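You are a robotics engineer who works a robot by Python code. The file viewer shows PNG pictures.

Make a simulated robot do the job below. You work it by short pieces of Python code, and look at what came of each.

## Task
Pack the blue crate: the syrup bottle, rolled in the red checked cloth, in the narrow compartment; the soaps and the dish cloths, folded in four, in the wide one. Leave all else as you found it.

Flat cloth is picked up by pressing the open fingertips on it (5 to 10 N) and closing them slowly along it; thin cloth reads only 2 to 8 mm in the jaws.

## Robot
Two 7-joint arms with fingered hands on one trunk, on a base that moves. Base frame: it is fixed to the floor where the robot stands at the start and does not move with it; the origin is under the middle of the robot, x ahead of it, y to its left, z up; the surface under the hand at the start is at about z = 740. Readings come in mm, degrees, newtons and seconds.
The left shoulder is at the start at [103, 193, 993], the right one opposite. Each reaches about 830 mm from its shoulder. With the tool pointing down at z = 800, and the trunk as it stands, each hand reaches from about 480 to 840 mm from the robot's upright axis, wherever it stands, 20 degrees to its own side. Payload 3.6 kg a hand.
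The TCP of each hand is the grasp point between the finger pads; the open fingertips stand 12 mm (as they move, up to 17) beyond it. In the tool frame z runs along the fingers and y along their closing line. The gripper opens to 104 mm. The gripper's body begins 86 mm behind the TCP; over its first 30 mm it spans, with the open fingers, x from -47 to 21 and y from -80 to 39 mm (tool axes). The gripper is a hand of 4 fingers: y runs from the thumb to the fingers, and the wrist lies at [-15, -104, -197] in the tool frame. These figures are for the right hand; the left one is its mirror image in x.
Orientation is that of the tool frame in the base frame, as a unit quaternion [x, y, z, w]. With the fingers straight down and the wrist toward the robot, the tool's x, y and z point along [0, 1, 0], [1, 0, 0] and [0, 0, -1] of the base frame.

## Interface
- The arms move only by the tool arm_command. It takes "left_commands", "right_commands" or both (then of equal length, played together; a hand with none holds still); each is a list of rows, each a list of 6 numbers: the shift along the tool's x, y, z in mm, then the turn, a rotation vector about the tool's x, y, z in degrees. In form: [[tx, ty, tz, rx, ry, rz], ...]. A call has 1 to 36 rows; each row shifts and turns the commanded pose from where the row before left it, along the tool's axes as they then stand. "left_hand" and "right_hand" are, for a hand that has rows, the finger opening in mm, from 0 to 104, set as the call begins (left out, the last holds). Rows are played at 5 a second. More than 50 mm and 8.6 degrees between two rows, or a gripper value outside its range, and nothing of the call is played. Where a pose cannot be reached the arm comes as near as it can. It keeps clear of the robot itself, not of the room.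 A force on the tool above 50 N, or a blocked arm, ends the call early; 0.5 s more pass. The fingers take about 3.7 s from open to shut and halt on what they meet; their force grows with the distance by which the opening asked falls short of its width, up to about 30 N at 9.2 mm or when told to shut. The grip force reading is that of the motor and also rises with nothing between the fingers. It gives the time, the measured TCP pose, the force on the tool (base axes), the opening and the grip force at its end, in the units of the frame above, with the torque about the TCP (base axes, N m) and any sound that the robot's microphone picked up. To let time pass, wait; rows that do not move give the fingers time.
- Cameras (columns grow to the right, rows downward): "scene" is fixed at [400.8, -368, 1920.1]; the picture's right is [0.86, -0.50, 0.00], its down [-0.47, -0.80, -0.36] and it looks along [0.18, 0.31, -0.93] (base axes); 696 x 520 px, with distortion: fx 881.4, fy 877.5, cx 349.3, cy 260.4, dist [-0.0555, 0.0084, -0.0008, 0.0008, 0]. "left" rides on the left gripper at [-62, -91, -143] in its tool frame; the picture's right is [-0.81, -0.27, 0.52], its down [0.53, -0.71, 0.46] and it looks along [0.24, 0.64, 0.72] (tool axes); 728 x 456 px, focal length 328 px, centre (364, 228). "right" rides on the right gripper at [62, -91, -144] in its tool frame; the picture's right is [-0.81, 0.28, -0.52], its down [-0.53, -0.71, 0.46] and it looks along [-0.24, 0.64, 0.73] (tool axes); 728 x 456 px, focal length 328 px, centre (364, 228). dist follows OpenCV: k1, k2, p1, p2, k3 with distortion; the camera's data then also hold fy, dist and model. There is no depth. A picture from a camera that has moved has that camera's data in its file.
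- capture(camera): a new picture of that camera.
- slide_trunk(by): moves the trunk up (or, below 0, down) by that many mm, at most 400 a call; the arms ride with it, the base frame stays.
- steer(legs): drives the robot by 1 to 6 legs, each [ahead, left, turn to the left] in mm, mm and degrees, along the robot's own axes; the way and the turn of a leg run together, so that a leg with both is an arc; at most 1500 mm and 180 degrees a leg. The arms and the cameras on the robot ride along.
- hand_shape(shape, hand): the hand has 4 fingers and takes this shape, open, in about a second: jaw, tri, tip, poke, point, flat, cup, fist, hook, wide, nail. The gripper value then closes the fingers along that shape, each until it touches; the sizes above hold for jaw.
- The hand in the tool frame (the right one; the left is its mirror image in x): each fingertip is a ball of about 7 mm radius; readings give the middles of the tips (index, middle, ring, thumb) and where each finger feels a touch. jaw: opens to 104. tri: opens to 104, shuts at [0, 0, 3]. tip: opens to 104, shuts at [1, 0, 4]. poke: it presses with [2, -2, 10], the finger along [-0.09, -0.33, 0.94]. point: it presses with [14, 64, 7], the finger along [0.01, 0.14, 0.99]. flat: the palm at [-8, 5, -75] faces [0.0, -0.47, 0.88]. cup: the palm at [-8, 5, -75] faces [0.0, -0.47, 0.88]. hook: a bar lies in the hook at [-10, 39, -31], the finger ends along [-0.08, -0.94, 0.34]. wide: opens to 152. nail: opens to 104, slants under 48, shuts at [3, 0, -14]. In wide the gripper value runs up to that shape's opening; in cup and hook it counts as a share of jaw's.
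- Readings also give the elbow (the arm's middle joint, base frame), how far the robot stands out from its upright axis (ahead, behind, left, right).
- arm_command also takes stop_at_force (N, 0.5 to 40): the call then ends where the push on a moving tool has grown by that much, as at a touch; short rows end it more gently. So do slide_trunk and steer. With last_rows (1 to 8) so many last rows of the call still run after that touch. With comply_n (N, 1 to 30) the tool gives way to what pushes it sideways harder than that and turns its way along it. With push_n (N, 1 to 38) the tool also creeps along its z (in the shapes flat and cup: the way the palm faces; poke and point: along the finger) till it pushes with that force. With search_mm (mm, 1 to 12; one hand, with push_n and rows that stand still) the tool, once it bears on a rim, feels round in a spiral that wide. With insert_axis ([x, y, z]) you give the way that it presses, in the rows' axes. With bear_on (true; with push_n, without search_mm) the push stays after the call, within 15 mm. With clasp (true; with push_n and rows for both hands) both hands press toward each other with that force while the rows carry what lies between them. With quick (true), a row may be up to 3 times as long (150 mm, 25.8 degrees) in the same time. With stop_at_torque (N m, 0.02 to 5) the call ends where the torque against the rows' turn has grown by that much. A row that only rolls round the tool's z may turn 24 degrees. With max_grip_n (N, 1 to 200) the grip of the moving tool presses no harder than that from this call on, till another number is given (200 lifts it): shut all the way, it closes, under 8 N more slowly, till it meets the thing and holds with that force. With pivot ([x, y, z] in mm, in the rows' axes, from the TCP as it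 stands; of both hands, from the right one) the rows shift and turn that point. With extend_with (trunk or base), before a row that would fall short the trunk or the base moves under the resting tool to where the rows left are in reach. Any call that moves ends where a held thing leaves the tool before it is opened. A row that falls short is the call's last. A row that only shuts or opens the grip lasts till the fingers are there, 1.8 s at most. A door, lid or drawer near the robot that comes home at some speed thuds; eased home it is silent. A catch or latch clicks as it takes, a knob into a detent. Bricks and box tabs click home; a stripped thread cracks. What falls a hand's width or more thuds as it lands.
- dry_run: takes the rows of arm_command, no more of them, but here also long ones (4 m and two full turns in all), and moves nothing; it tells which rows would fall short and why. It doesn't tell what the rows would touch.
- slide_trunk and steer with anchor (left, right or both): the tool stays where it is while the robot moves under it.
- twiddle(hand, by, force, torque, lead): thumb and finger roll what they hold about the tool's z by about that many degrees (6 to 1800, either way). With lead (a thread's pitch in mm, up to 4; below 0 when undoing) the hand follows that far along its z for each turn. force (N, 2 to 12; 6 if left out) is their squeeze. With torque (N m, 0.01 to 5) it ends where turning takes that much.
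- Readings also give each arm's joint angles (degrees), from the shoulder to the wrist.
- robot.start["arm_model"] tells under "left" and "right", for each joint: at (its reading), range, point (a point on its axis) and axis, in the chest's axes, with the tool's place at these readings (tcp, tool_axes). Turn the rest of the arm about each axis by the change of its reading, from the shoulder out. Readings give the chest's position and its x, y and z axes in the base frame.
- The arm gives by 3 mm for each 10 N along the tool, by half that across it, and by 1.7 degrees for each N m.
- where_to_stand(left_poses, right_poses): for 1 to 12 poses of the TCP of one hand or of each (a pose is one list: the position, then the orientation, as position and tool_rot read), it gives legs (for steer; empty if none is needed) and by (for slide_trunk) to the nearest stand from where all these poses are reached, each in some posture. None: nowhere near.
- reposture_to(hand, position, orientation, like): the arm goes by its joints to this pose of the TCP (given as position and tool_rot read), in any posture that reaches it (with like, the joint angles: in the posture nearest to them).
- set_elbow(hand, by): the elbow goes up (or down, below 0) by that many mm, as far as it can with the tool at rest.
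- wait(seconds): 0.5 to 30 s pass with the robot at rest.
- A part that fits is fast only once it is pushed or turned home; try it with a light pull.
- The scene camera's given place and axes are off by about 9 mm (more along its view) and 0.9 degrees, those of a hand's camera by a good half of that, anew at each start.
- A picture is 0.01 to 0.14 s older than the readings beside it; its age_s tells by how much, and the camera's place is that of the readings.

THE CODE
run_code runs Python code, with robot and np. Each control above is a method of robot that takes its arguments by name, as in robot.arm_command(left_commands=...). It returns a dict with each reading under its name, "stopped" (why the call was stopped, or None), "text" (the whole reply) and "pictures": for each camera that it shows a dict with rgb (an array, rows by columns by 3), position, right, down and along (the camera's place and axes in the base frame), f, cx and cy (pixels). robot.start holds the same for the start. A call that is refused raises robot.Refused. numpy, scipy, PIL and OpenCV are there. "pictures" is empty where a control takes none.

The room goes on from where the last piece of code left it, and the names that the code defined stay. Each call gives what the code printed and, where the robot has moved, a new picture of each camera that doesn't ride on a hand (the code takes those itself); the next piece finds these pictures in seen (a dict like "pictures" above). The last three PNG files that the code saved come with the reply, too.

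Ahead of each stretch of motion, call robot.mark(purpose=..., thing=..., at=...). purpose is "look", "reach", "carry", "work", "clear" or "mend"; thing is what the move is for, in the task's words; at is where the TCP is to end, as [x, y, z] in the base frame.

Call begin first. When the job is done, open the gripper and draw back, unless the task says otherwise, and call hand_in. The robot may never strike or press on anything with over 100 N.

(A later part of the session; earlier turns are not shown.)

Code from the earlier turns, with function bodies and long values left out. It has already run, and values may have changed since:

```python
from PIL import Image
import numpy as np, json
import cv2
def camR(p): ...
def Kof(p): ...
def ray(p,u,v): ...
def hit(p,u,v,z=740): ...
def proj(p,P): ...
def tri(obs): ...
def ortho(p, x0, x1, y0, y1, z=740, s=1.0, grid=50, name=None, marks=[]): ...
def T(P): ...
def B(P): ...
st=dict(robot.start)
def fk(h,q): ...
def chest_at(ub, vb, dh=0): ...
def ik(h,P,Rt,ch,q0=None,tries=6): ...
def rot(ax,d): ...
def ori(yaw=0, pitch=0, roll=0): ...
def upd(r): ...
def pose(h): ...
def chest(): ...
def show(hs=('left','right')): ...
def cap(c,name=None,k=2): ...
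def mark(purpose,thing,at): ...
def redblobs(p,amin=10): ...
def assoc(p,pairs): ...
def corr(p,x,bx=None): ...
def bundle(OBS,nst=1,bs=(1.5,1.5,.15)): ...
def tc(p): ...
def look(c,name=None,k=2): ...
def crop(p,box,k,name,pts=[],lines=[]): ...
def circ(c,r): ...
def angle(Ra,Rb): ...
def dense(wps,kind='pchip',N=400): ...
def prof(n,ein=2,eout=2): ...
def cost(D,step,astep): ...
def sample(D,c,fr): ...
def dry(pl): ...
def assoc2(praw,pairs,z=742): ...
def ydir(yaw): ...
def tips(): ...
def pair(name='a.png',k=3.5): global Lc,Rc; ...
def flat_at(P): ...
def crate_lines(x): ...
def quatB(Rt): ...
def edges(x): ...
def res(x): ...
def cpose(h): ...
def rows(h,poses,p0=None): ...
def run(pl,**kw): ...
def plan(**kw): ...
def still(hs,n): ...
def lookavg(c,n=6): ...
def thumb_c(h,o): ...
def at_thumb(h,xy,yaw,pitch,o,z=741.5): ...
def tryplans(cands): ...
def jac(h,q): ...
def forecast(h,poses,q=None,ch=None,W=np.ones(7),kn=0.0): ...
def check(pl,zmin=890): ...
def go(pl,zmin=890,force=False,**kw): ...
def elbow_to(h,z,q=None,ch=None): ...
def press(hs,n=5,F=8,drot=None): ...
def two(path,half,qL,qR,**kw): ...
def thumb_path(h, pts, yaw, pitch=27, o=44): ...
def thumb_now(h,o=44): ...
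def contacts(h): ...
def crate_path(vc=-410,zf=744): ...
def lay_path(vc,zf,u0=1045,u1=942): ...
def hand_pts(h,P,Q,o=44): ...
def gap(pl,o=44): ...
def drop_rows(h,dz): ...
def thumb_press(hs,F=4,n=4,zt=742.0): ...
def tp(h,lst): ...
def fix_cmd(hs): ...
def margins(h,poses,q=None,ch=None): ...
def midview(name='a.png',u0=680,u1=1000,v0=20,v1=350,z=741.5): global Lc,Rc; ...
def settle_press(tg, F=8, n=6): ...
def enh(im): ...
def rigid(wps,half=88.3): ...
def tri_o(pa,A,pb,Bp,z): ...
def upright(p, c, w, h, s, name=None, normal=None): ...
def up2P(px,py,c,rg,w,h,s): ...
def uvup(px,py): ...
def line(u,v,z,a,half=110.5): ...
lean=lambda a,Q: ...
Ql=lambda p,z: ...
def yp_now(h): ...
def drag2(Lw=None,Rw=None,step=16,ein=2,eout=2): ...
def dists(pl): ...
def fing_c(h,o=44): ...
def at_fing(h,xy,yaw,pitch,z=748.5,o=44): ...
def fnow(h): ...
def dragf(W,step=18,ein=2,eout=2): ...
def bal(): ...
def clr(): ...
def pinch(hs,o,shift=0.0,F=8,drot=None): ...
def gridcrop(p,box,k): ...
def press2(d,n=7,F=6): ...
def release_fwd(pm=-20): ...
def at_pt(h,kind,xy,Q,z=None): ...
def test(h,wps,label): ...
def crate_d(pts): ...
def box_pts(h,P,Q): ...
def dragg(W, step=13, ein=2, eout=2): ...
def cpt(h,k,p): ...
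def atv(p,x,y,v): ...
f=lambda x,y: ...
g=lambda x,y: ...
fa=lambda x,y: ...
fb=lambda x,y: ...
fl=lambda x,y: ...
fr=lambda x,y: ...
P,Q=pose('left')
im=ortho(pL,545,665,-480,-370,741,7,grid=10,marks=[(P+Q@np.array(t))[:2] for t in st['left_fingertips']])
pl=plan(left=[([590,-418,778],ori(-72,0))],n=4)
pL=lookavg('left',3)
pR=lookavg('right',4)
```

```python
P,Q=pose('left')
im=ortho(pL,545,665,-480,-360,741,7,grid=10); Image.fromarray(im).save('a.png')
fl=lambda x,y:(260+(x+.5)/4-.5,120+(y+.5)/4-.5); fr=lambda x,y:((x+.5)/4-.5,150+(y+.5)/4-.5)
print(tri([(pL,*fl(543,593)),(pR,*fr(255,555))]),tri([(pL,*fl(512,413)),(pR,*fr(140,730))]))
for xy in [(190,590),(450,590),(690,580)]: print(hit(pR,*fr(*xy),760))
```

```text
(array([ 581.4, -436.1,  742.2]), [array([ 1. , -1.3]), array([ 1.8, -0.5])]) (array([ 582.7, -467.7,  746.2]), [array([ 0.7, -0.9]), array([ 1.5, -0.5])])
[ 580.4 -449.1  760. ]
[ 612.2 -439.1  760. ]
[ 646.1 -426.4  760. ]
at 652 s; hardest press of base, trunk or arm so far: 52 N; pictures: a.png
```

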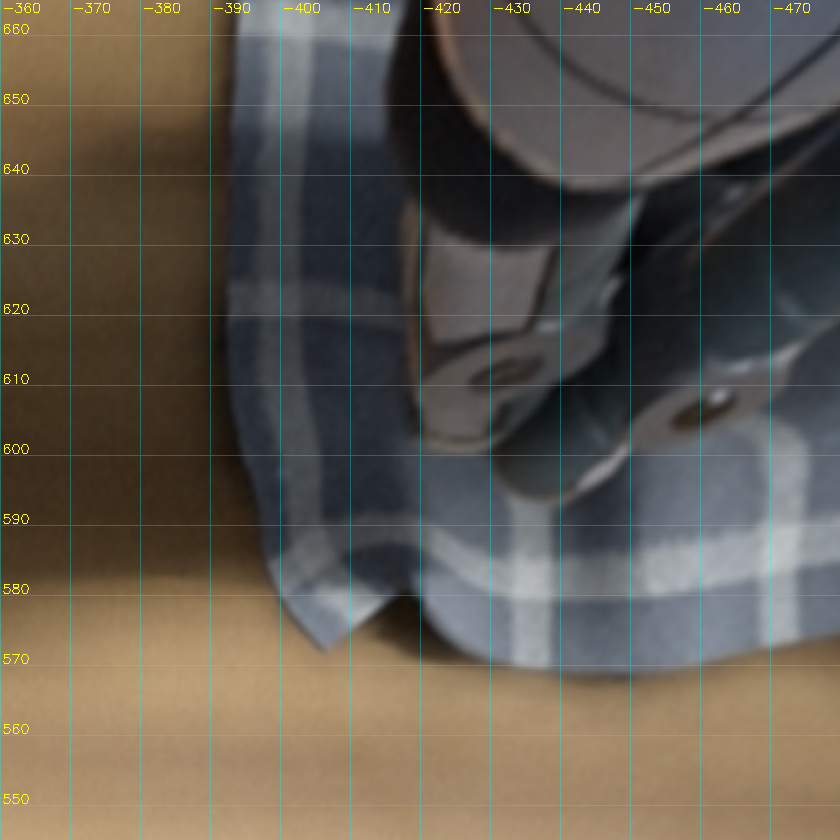

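```python
mark('mend','grey dish cloth',[593,-420,752])
pl=plan(left=[([591,-417.5,772],ori(-70,0)),([592,-418.5,766],ori(-69,0)),([592.6,-419.8,759],ori(-69,0))],n=6)
go(pl,zmin=860,lh=25)
press2({'left':[0,0,4,-0.3]},n=6,F=7)
pL=lookavg('left',3); P,Q=pose('left')
im=ortho(pL,545,665,-480,-370,741,7,grid=10,marks=[(P+Q@np.array(t))[:2] for t in st['left_fingertips']]); Image.fromarray(im).save('a.png')
crop(pL,(280,140,440,370),5,'b.png');
```

```text
>> left joints allow a turn about the tool's z of: [80.0, -50.0] | hardest press of base, trunk or arm so far: 52 N | stops so far: 1
t 653.8 stopped None base [213.1, -234.2, -17.2] chest [ 357.4 -162.4 1008.8]
  left [ 591.9 -419.1  757.9] z [   0.    1. -100.] y [ 36. -93.  -1.] F [-0.2 -0.1  0. ] open 26.6 grip 0.1 q [117.6  -8.7 -90.8 108.1  52.  -70.1  51.9] elb [672.3 -47.5 940. ]
   forecast left [117.7  -8.6 -90.7 108.1  52.1 -69.6  52. ] [673.  -47.2 941.1]
t 655.5 stopped None base [213.1, -234.2, -17.2] chest [ 357.2 -162.2 1008.9]
  left [ 591.9 -420.9  751.8] z [   0.   -1. -100.] y [ 36. -93.   1.] F [ 0.1 -1.   8.5] open 20.1 grip 1.0 q [116.5  -8.5 -91.5 108.1  50.3 -69.1  52. ] elb [672.  -46.6 934. ]
[[-6.0, 14.4, 3.1], [10.9, 15.8, 3.2], [26.9, 12.3, 0.5], [0.1, -12.8, 2.0]] [[5.9, 19.9, 4.4], [-11.2, 19.4, 4.3], [-28.1, 20.4, -0.1], [-0.4, -20.5, 2.5]]
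left centre of push along y: 4.0 Fz -8.5 None 20.1
right centre of push along y: -118.3 Fz 0.2 None 23.6
at 656 s; hardest press of base, trunk or arm so far: 52 N; pictures: scene, a.png, b.png
```

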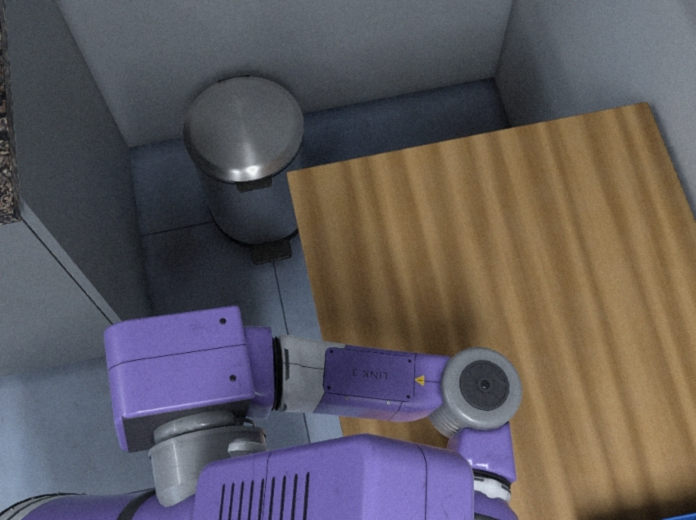

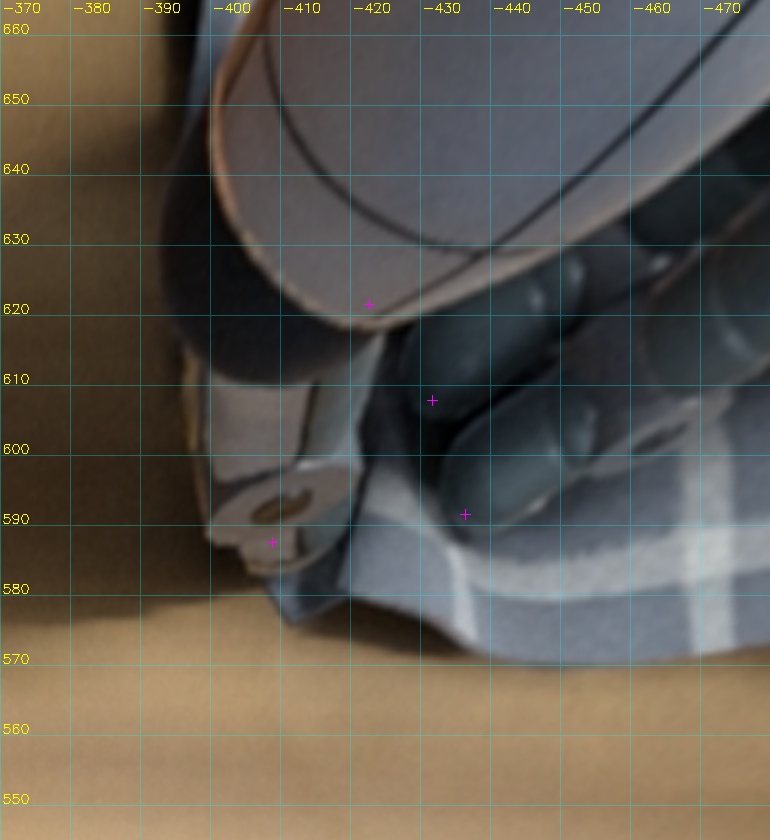

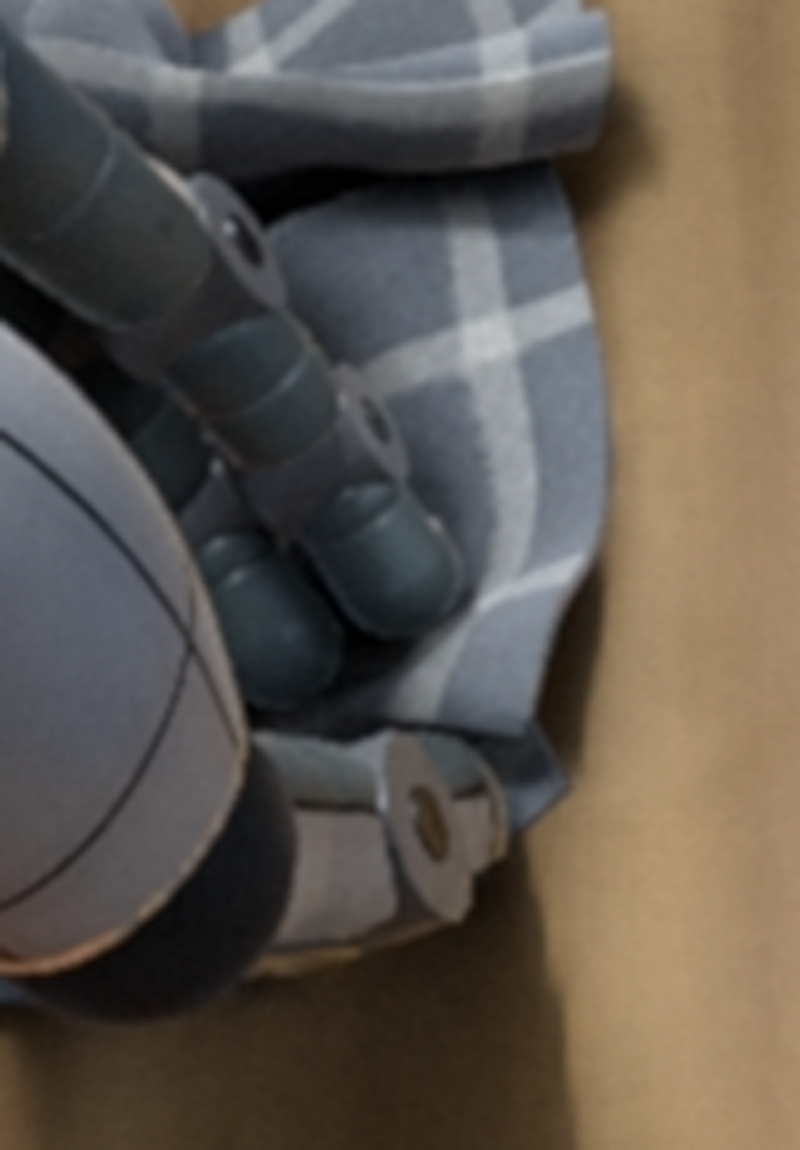

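```python
pinch(['left'],18,F=6)
pL=lookavg('left',3); crop(pL,(280,140,440,370),5,'b.png');
```

```text
t 657.6 stopped None base [213.1, -234.2, -17.2] chest [ 357.3 -162.2 1008.8]
  left [ 592.8 -419.8  752. ] z [   0.   -1. -100.] y [ 36. -93.   1.] F [0.9 1.3 6.1] open 4.9 grip 30.1 q [116.5  -8.4 -91.4 108.2  50.4 -69.3  52. ] elb [671.7 -45.6 934. ]
[[-5.4, 10.3, 3.8], [11.1, 6.8, 3.3], [27.1, 3.4, -0.2], [-0.5, -3.9, 0.0]] [[5.9, 19.9, 4.4], [-11.2, 19.4, 4.3], [-28.1, 20.4, -0.1], [-0.4, -20.5, 2.5]]
at 658 s; hardest press of base, trunk or arm so far: 52 N; pictures: scene, b.png
```

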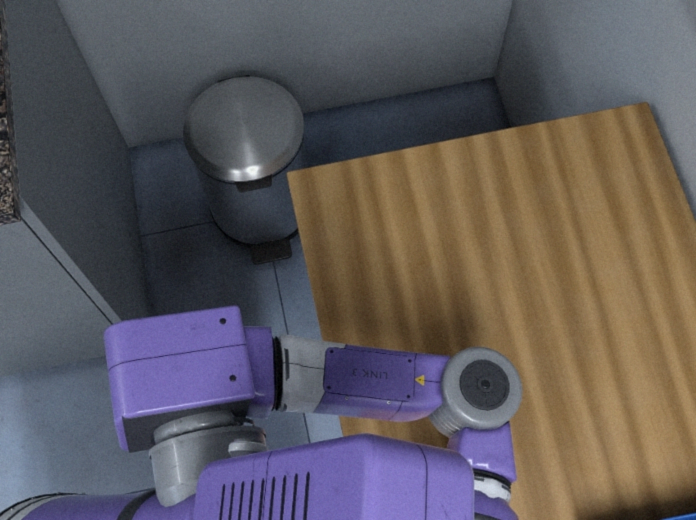

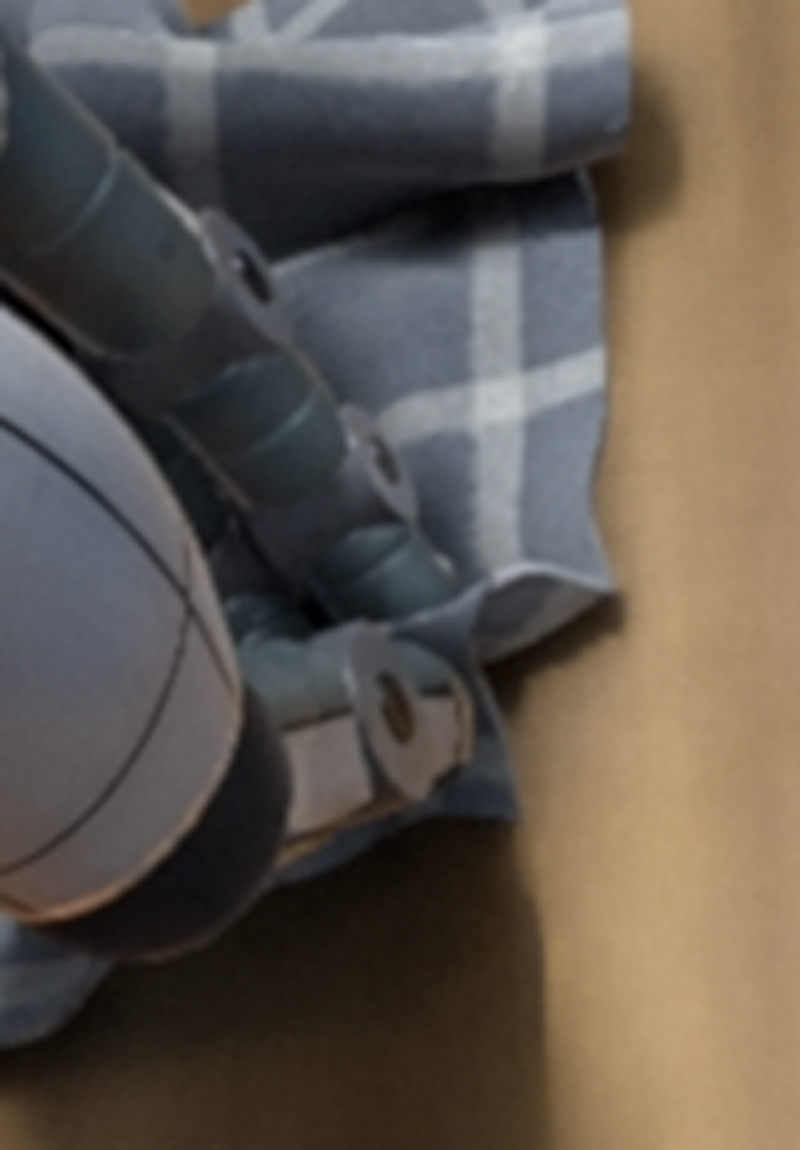

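```python
fix_cmd(['left'])
mark('work','grey dish cloth',[565,-330,850])
pl=plan(left=[([590,-412,775],ori(-70,0)),([565,-330,850],ori(-72,0))],step=14)
print(check(pl,860))
go(pl,zmin=860); tips()
pL=lookavg('left',3); Image.fromarray(cv2.resize(pL['rgb'],None,fx=2,fy=2,interpolation=cv2.INTER_CUBIC)).save('a.png')
pR=lookavg('right',4); crop(pR,(0,60,360,456),3,'b.png');
```

```text
{'left': (array([125.4,   3.7, -77.5, 128.7,  66.1, -78.9,  53.5]), array([687.3,  20. , 987.7]), array([ 547. , -226.1, 1047.2]))}
>> left joints allow a turn about the tool's z of: [130.0, -10.0] | hardest press of base, trunk or arm so far: 52 N | stops so far: 1
t 660.6 stopped None base [213.1, -234.2, -17.2] chest [ 357.5 -162.5 1008.6]
  left [ 564.6 -329.5  849.2] z [  -0.    0. -100.] y [ 31. -95.  -0.] F [-0.1 -0.  -0.3] open 2.9 grip 30.3 q [132.2   5.  -82.  128.8  68.3 -71.9  56.6] elb [ 686.2   26.8 1023. ]
   forecast left [125.4   3.7 -77.5 128.7  66.1 -78.9  53.5] [687.3  20.  987.7]
[[-5.9, 10.2, 4.1], [11.1, 6.8, 3.3], [26.7, 2.8, -0.1], [-2.5, -2.1, -0.6]] [[5.9, 19.9, 4.4], [-11.2, 19.4, 4.3], [-28.1, 20.4, -0.1], [-0.4, -20.5, 2.5]]
at 661 s; hardest press of base, trunk or arm so far: 52 N; pictures: scene, a.png, b.png
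```

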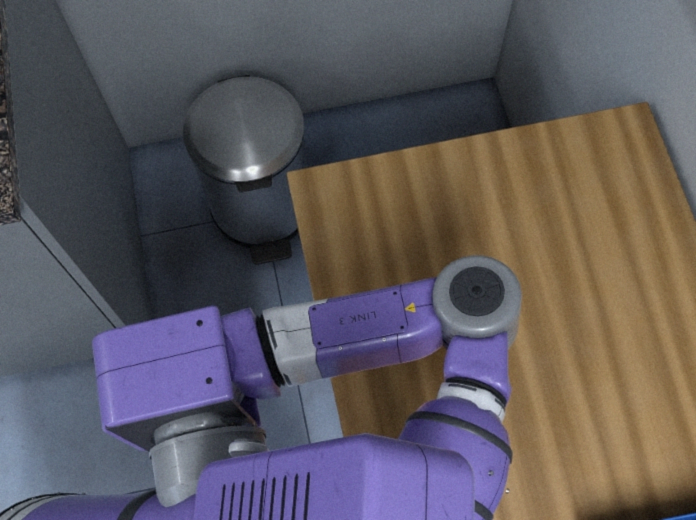

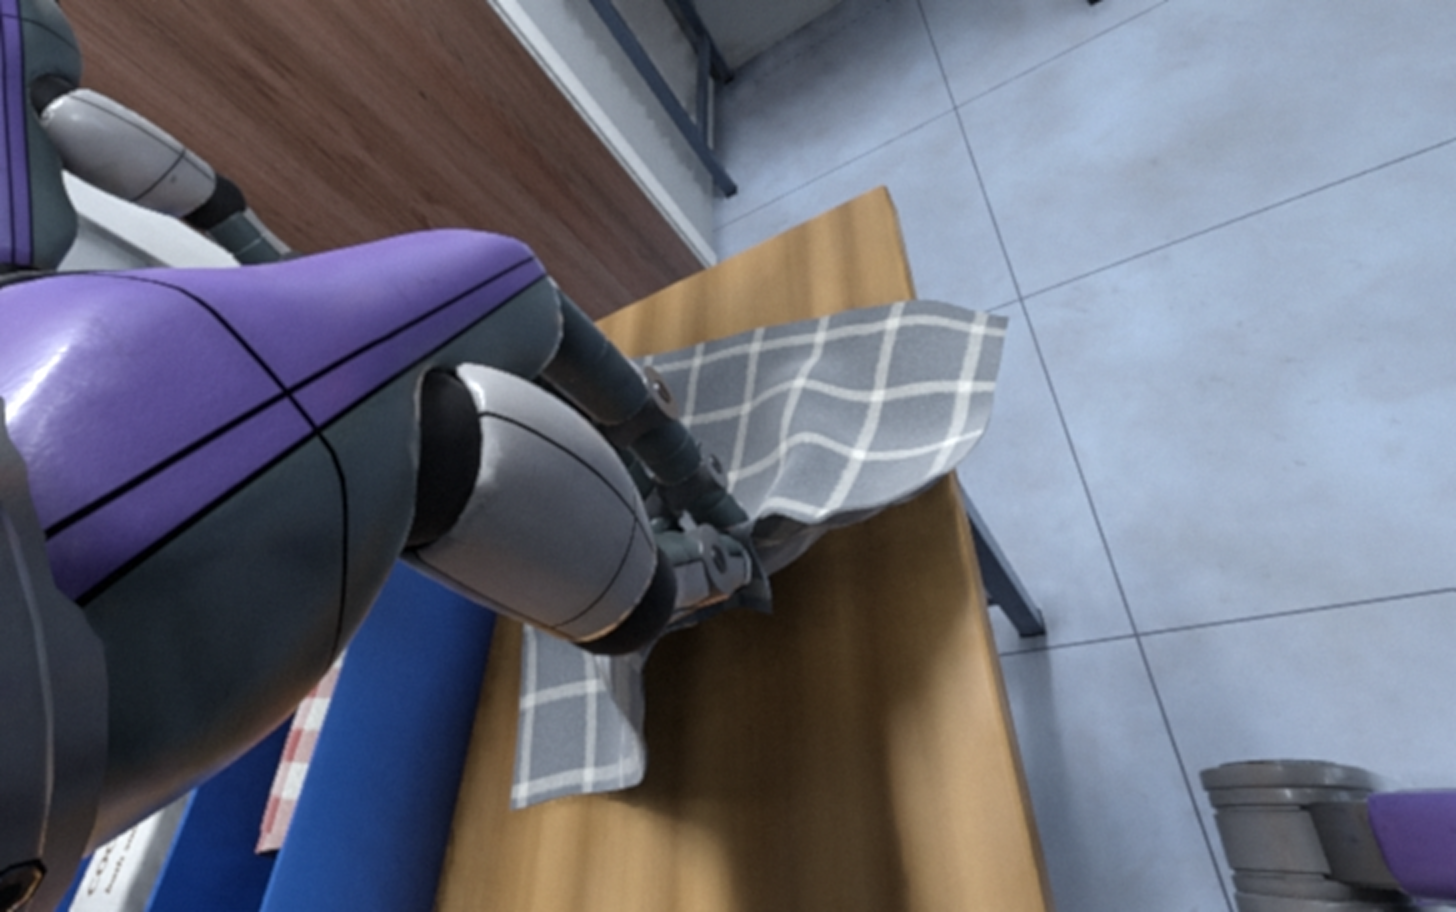

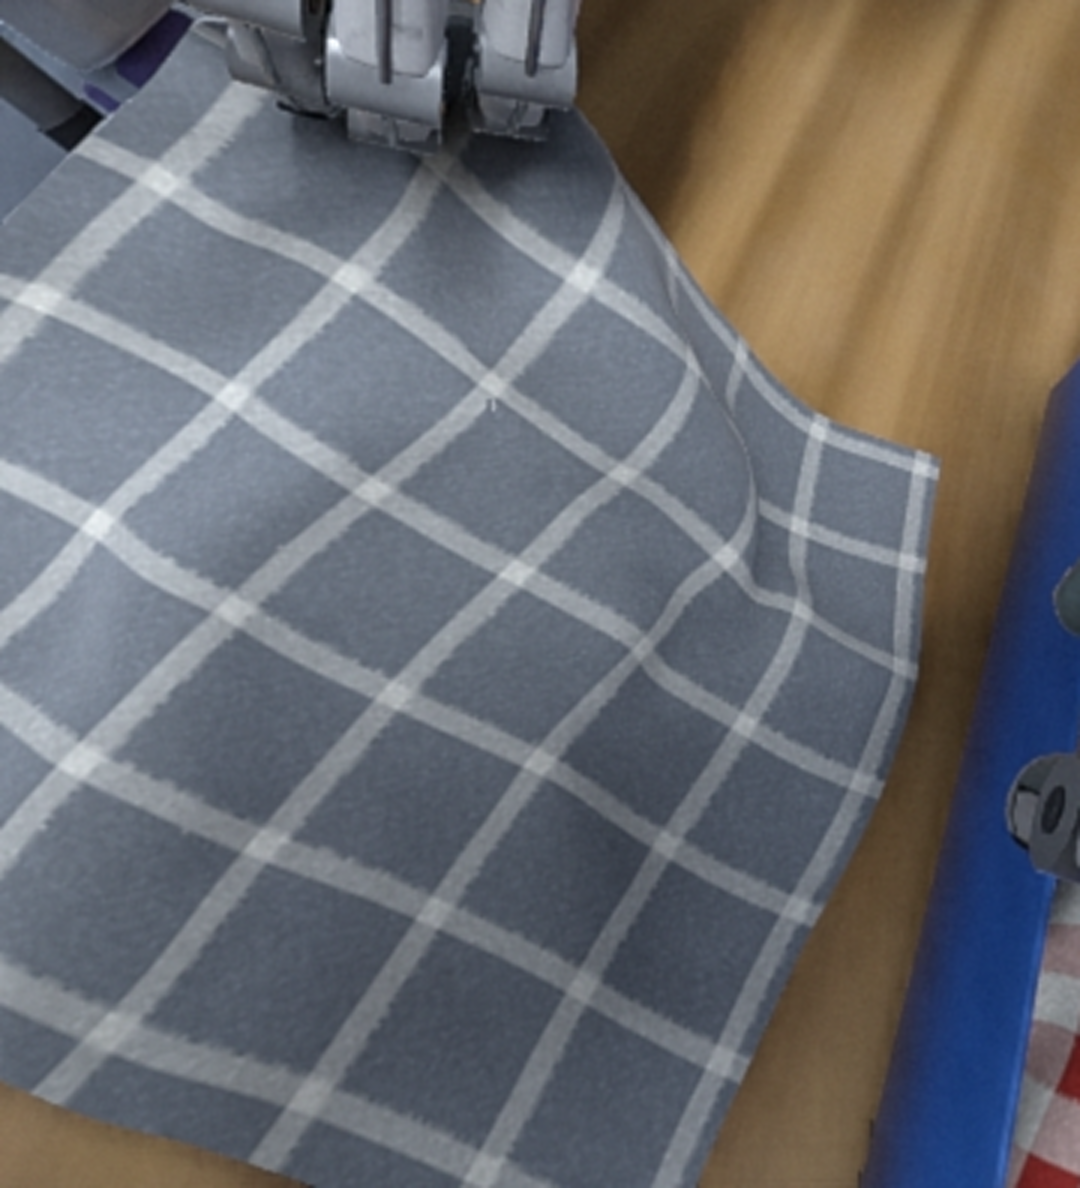

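```python
a=ortho(pL,630,790,-420,-260,741,4,grid=20); b=ortho(pR,630,790,-420,-260,741,4,grid=20); Image.fromarray(np.hstack([a,b])).save('c.png')
fr=lambda x,y:((x+.5)/3-.5,60+(y+.5)/3-.5)
for nm,a,b in [('corner',(511,808),(938,456)),('x7',(519,801),(921,463)),('x6',(590,784),(819,428)),('x6b',(591,688),(797,524)),('x7b',(527,700),(911,562))]:
    print(nm,tri([(pL,a[0]/2-.25,a[1]/2-.25),(pR,*fr(*b))]))
```

```text
corner (array([ 742.7, -286.1,  741.7]), [array([ 0.1, -0.1]), array([ 0.1, -0.1])])
x7 (array([ 738.5, -289.6,  739.8]), [array([ 1.6, -1.1]), array([ 1.2, -0.6])])
x6 (array([ 697.8, -293.5,  738.9]), [array([ 0.6, -0.4]), array([ 0.5, -0.2])])
x6b (array([ 701.2, -335.1,  739.8]), [array([ 0.8, -0.6]), array([ 0.8, -0.4])])
x7b (array([ 742.5, -334.2,  741.2]), [array([ 0.3, -0.2]), array([ 0.3, -0.2])])
at 661 s; hardest press of base, trunk or arm so far: 52 N; pictures: c.png
```

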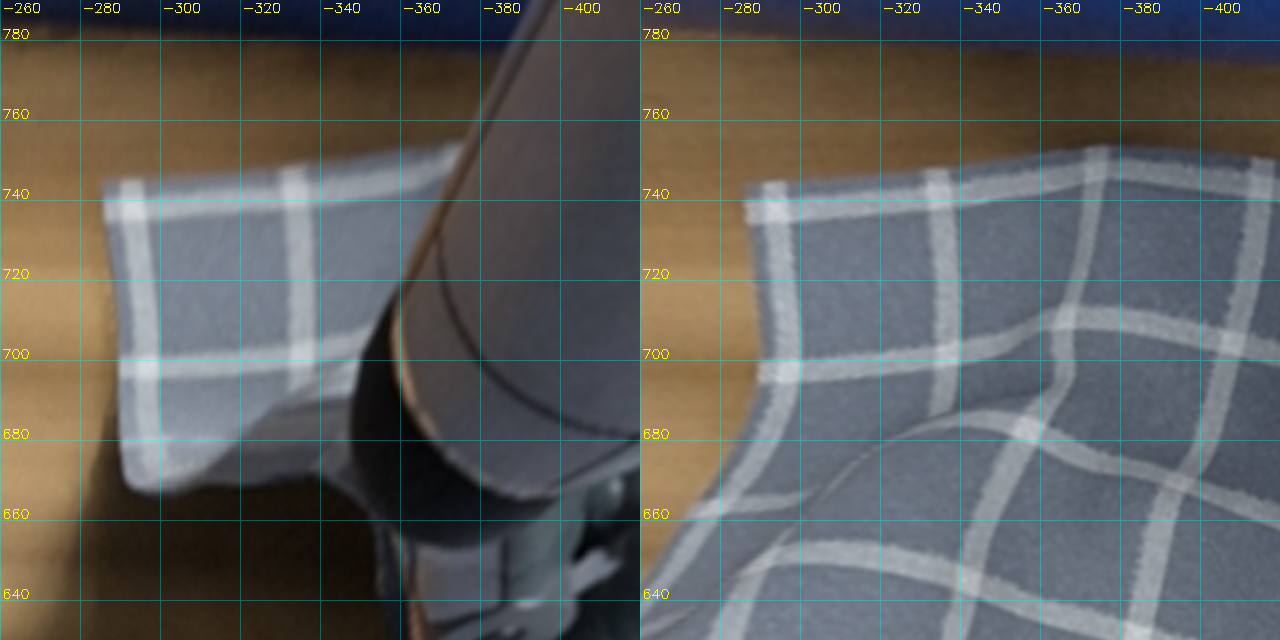

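```python
w=[([724,-350,850],ori(86,0)),([717,-318,795],ori(90,0)),([716,-315.5,765],ori(90,0))]
pl=plan(right=w,step=24)
pl2=dict(pl); pl2['left']=[pose('left')]*len(pl['right']); print(gap(pl2,28), [round(crate_d(box_pts('right',*p))) for p in pl['right']], check(pl,860))
print(gap({'left':[pose('left')],'right':[(np.array([716,-315.5,752.]),ori(90,0))]},28))
```

```text
[139, 132, 125, 122, 121, 108, 93, 83, 77, 74, 74] [72, 68, 59, 48, 35, 22, 16, 19, 21, 11, 10] {'right': (array([122.5,  64.9, -89.7, 116.4, 111.7, -59. , -46.7]), array([ 528.7, -626.1,  980.8]), array([ 731.1, -420. ,  962.3]))}
[71]
at 661 s; hardest press of base, trunk or arm so far: 52 N; pictures: none, as the robot has not moved
```

```python
mark('reach','grey dish cloth',[714,-316,765])
w=[([722,-350,850],ori(86,0)),([714.5,-318,795],ori(90,0)),([714,-316,765],ori(90,0))]
pl=plan(right=w,step=22)
go(pl,zmin=860,rh=28); tips()
pR=lookavg('right',3); P,Q=pose('right')
im=ortho(pR,660,780,-380,-260,741,7,grid=10,marks=[(P+Q@np.array(t))[:2] for t in st['right_fingertips']]); Image.fromarray(im).save('a.png')
Image.fromarray(cv2.resize(pR['rgb'],None,fx=2,fy=2,interpolation=cv2.INTER_CUBIC)).save('b.png')
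```

```text
>> right joints allow a turn about the tool's z of: [60.0, -160.0] | hardest press of base, trunk or arm so far: 52 N | stops so far: 1
t 663.5 stopped None base [213.1, -234.2, -17.2] chest [ 357.4 -162.5 1008.8]
  right [ 714.1 -316.2  764.3] z [  -0.   -0. -100.] y [  0. 100.  -0.] F [-0.7  0.2 -0.1] open 27.6 grip 0.1 q [120.9  65.1 -88.  116.8 110.9 -59.7 -46.1] elb [ 527.4 -627.2  978. ]
   forecast right [122.5  65.2 -89.8 116.8 111.6 -59.  -46.6] [ 527.2 -627.   981. ]
[[-5.9, 10.2, 4.1], [11.1, 6.8, 3.3], [26.7, 2.8, -0.1], [-2.5, -2.1, -0.6]] [[5.4, 21.5, 2.8], [-11.3, 21.2, 3.5], [-27.2, 21.8, 0.4], [0.6, -22.3, 2.3]]
at 664 s; hardest press of base, trunk or arm so far: 52 N; pictures: scene, a.png, b.png
```

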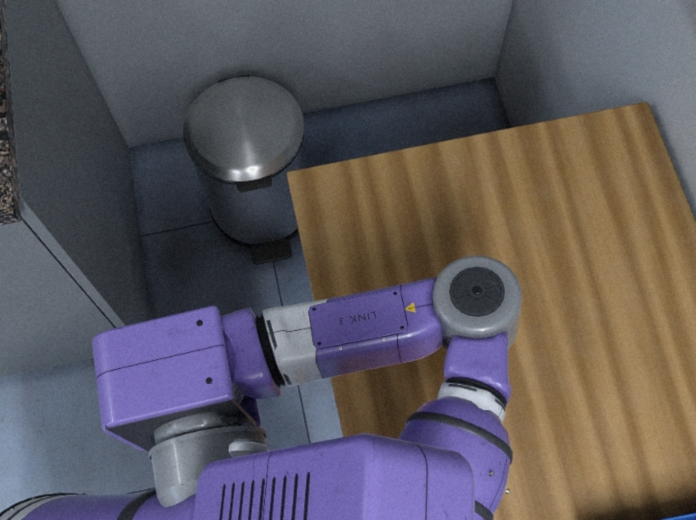

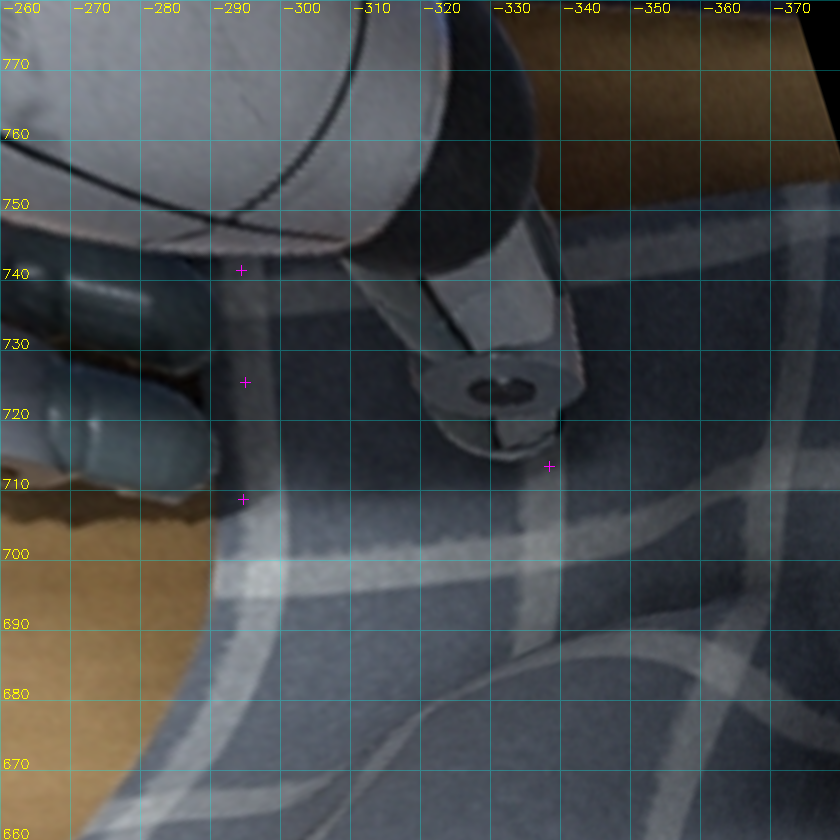

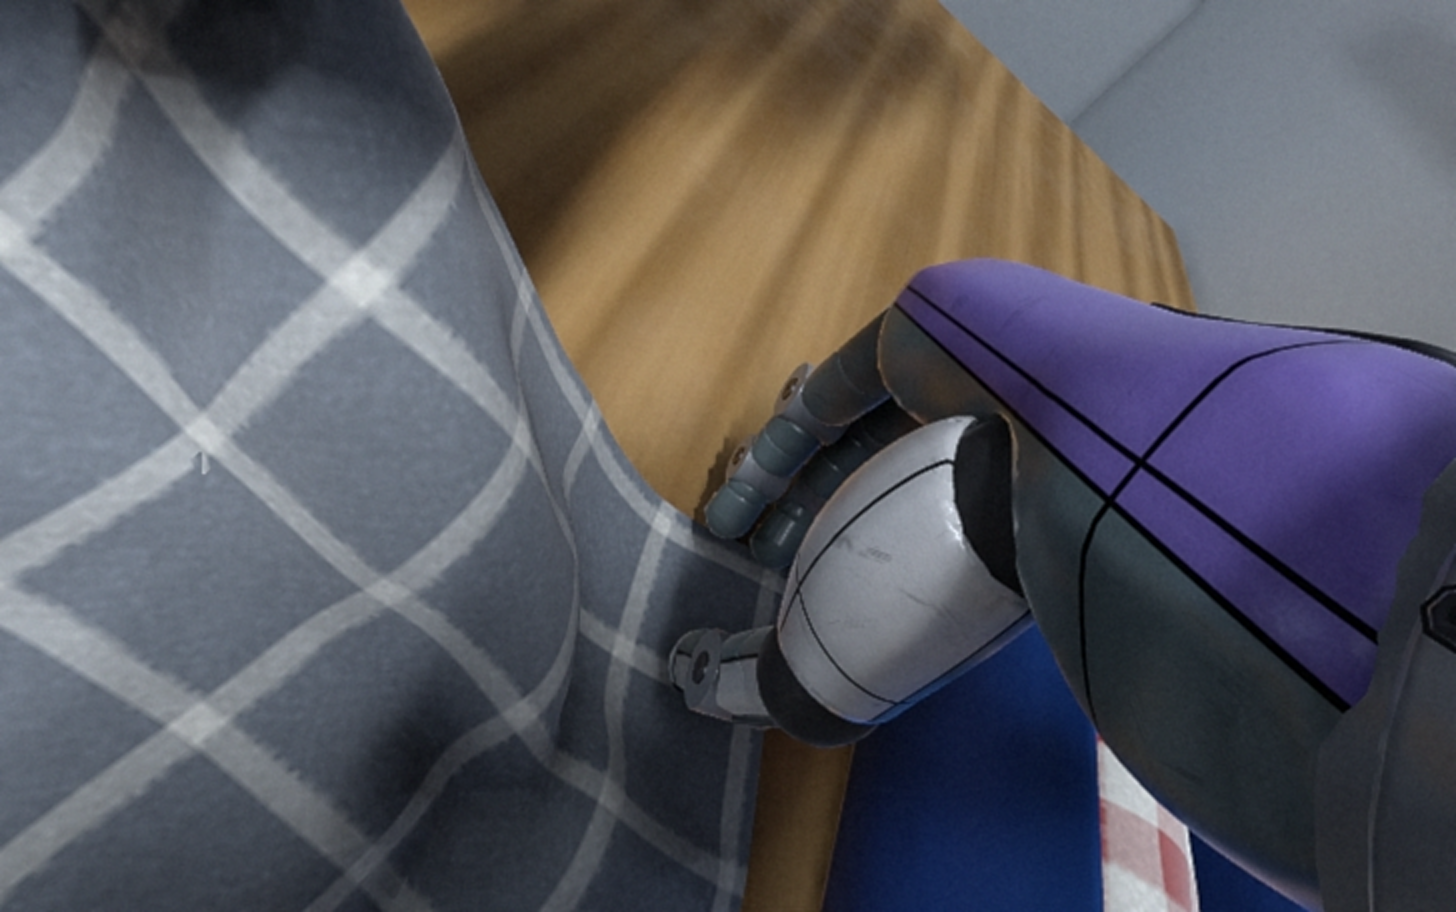

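```python
mark('work','grey dish cloth',[714,-319,751])
press2({'right':[0,-3,5,0]},n=7,F=6);
```

```text
t 665.1 stopped None base [213.1, -234.2, -17.2] chest [ 357.2 -162.4 1008.9]
  right [ 714.3 -318.8  752.4] z [   0.   -0. -100.] y [  0. 100.  -0.] F [-1.3  0.1  6. ] open 29.1 grip 0.1 q [119.2  65.3 -88.3 116.3 110.2 -58.5 -47.5] elb [ 525.5 -627.8  973. ]
[[-5.9, 10.2, 4.1], [11.1, 6.8, 3.3], [26.7, 2.8, -0.1], [-2.5, -2.1, -0.6]] [[5.4, 21.5, 2.8], [-11.3, 21.2, 3.5], [-27.2, 21.8, 0.4], [0.6, -22.3, 2.3]]
left centre of push along y: -99.4 Fz 0.3 None 2.9
right centre of push along y: 0.6 Fz -6.0 None 29.1
at 665 s; hardest press of base, trunk or arm so far: 52 N; pictures: scene
```

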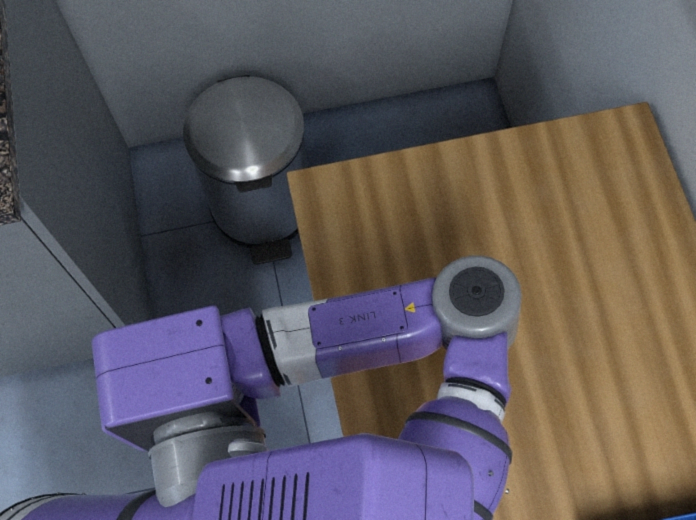

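```python
pinch(['right'],29,F=6.5)
pR=lookavg('right',3); Image.fromarray(cv2.resize(pR['rgb'],None,fx=2,fy=2,interpolation=cv2.INTER_CUBIC)).save('b.png')
pL=lookavg('left',3); Image.fromarray(cv2.resize(pL['rgb'],None,fx=2,fy=2,interpolation=cv2.INTER_CUBIC)).save('a.png')
```

```text
t 668.7 stopped None base [213.1, -234.2, -17.2] chest [ 357.3 -162.4 1008.9]
  right [ 714.8 -319.   752.8] z [   0.   -0. -100.] y [  0. 100.  -0.] F [ 0.1 -0.7  6.3] open 0.0 grip 29.9 q [119.3  65.3 -88.2 116.3 110.1 -58.6 -47.4] elb [ 525.5 -627.8  973. ]
[[-5.9, 10.2, 4.1], [11.1, 6.8, 3.3], [26.7, 2.8, -0.1], [-2.5, -2.1, -0.6]] [[6.2, 4.6, 5.4], [-11.2, 3.3, 4.0], [-27.8, -0.4, -0.3], [-0.4, -4.9, 3.6]]
at 669 s; hardest press of base, trunk or arm so far: 52 N; pictures: scene, b.png, a.png
```

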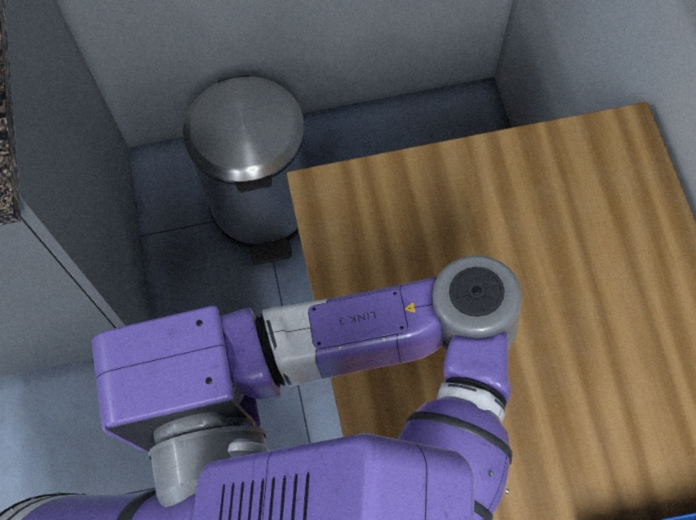

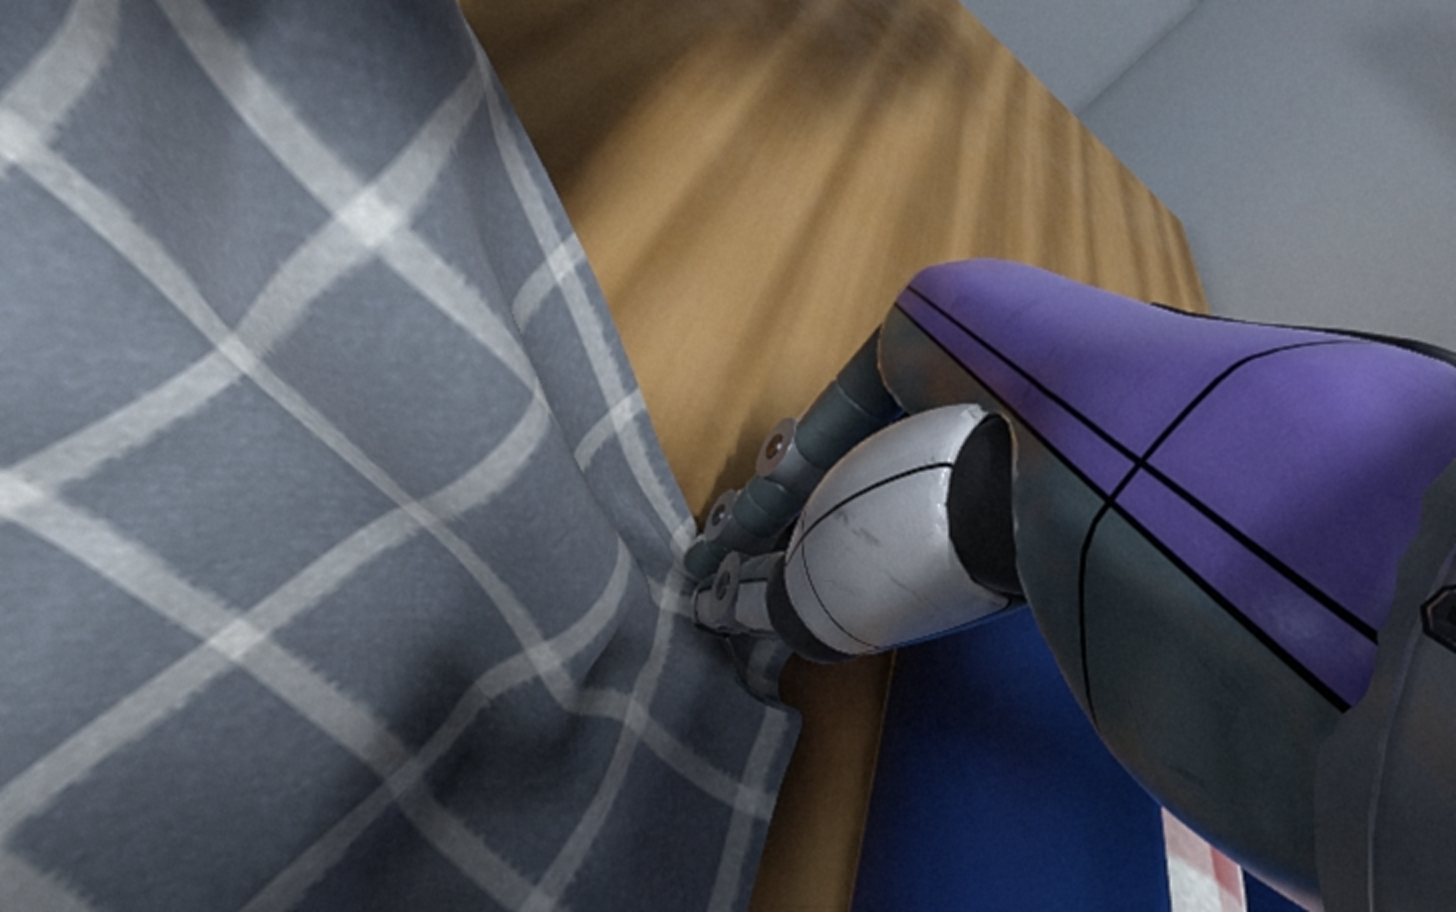

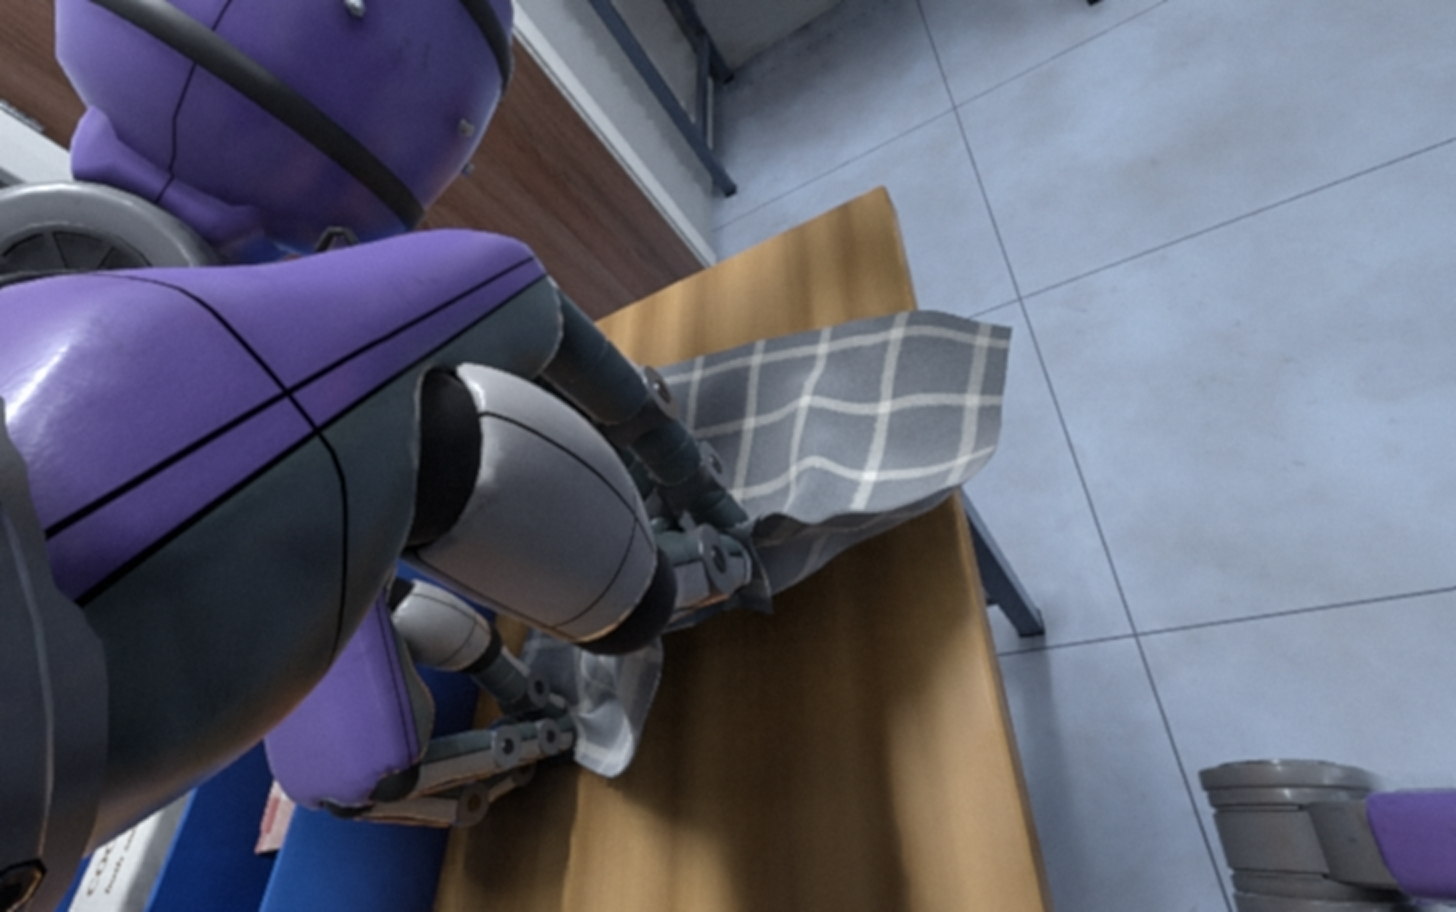

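```python
fix_cmd(['right'])
mark('carry','grey dish cloth',[742,-322,872])
pl=plan(right=[([716,-319,790],ori(90,0)),([722,-320,840],ori(90,0)),([745,-322,880],ori(90,0))],left=[([565,-328,858],ori(-74,0)),([566,-325,868],ori(-77,0)),([568,-322,880],ori(-80,0))],step=17)
print(gap(pl),[round(crate_d(box_pts('right',*p))) for p in pl['right']])
go(pl,zmin=860); tips()
pL=lookavg('left',2); Image.fromarray(cv2.resize(pL['rgb'],None,fx=2,fy=2,interpolation=cv2.INTER_CUBIC)).save('a.png')
pR=lookavg('right',2); Image.fromarray(cv2.resize(pR['rgb'],None,fx=2,fy=2,interpolation=cv2.INTER_CUBIC)).save('b.png')
```

```text
[65, 68, 74, 79, 83, 85, 89, 95, 104, 111, 114] [11, 11, 17, 22, 20, 18, 22, 31, 42, 50, 54]
>> left joints allow a turn about the tool's z of: [130.0, -110.0] | right joints allow a turn about the tool's z of: [200.0, -140.0] | hardest press of base, trunk or arm so far: 52 N | stops so far: 1
t 671.8 stopped None base [213.1, -234.2, -17.2] chest [ 357.4 -162.5 1008.9]
  left [ 567.2 -321.1  879.1] z [   0.    0. -100.] y [ 18. -98.  -0.] F [-0.1  0.3 -0.2] open 2.9 grip 30.0 q [134.2   8.1 -77.6 127.1  77.8 -69.1  44. ] elb [ 685.    44.2 1036. ]
  right [ 744.7 -322.4  878.4] z [  -1.   -0. -100.] y [  0. 100.  -0.] F [-0.8  0.2 -0.3] open 0.0 grip 30.1 q [131.6  60.4 -79.8 107.2 120.9 -74.9 -43.3] elb [ 549.3 -613.2 1013. ]
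   forecast left [133.8   7.9 -77.2 126.7  78.  -69.4  43.6] [ 685.    43.1 1034. ]
   forecast right [132.4  60.5 -80.6 107.4 121.1 -74.5 -43.5] [ 548.2 -613.5 1014.8]
[[-5.9, 10.2, 4.1], [11.1, 6.8, 3.3], [26.7, 2.8, -0.1], [-2.5, -2.1, -0.6]] [[6.2, 4.6, 5.4], [-11.2, 3.3, 4.0], [-27.8, -0.4, -0.3], [0.0, -3.7, 3.8]]
at 672 s; hardest press of base, trunk or arm so far: 52 N; pictures: scene, a.png, b.png
```

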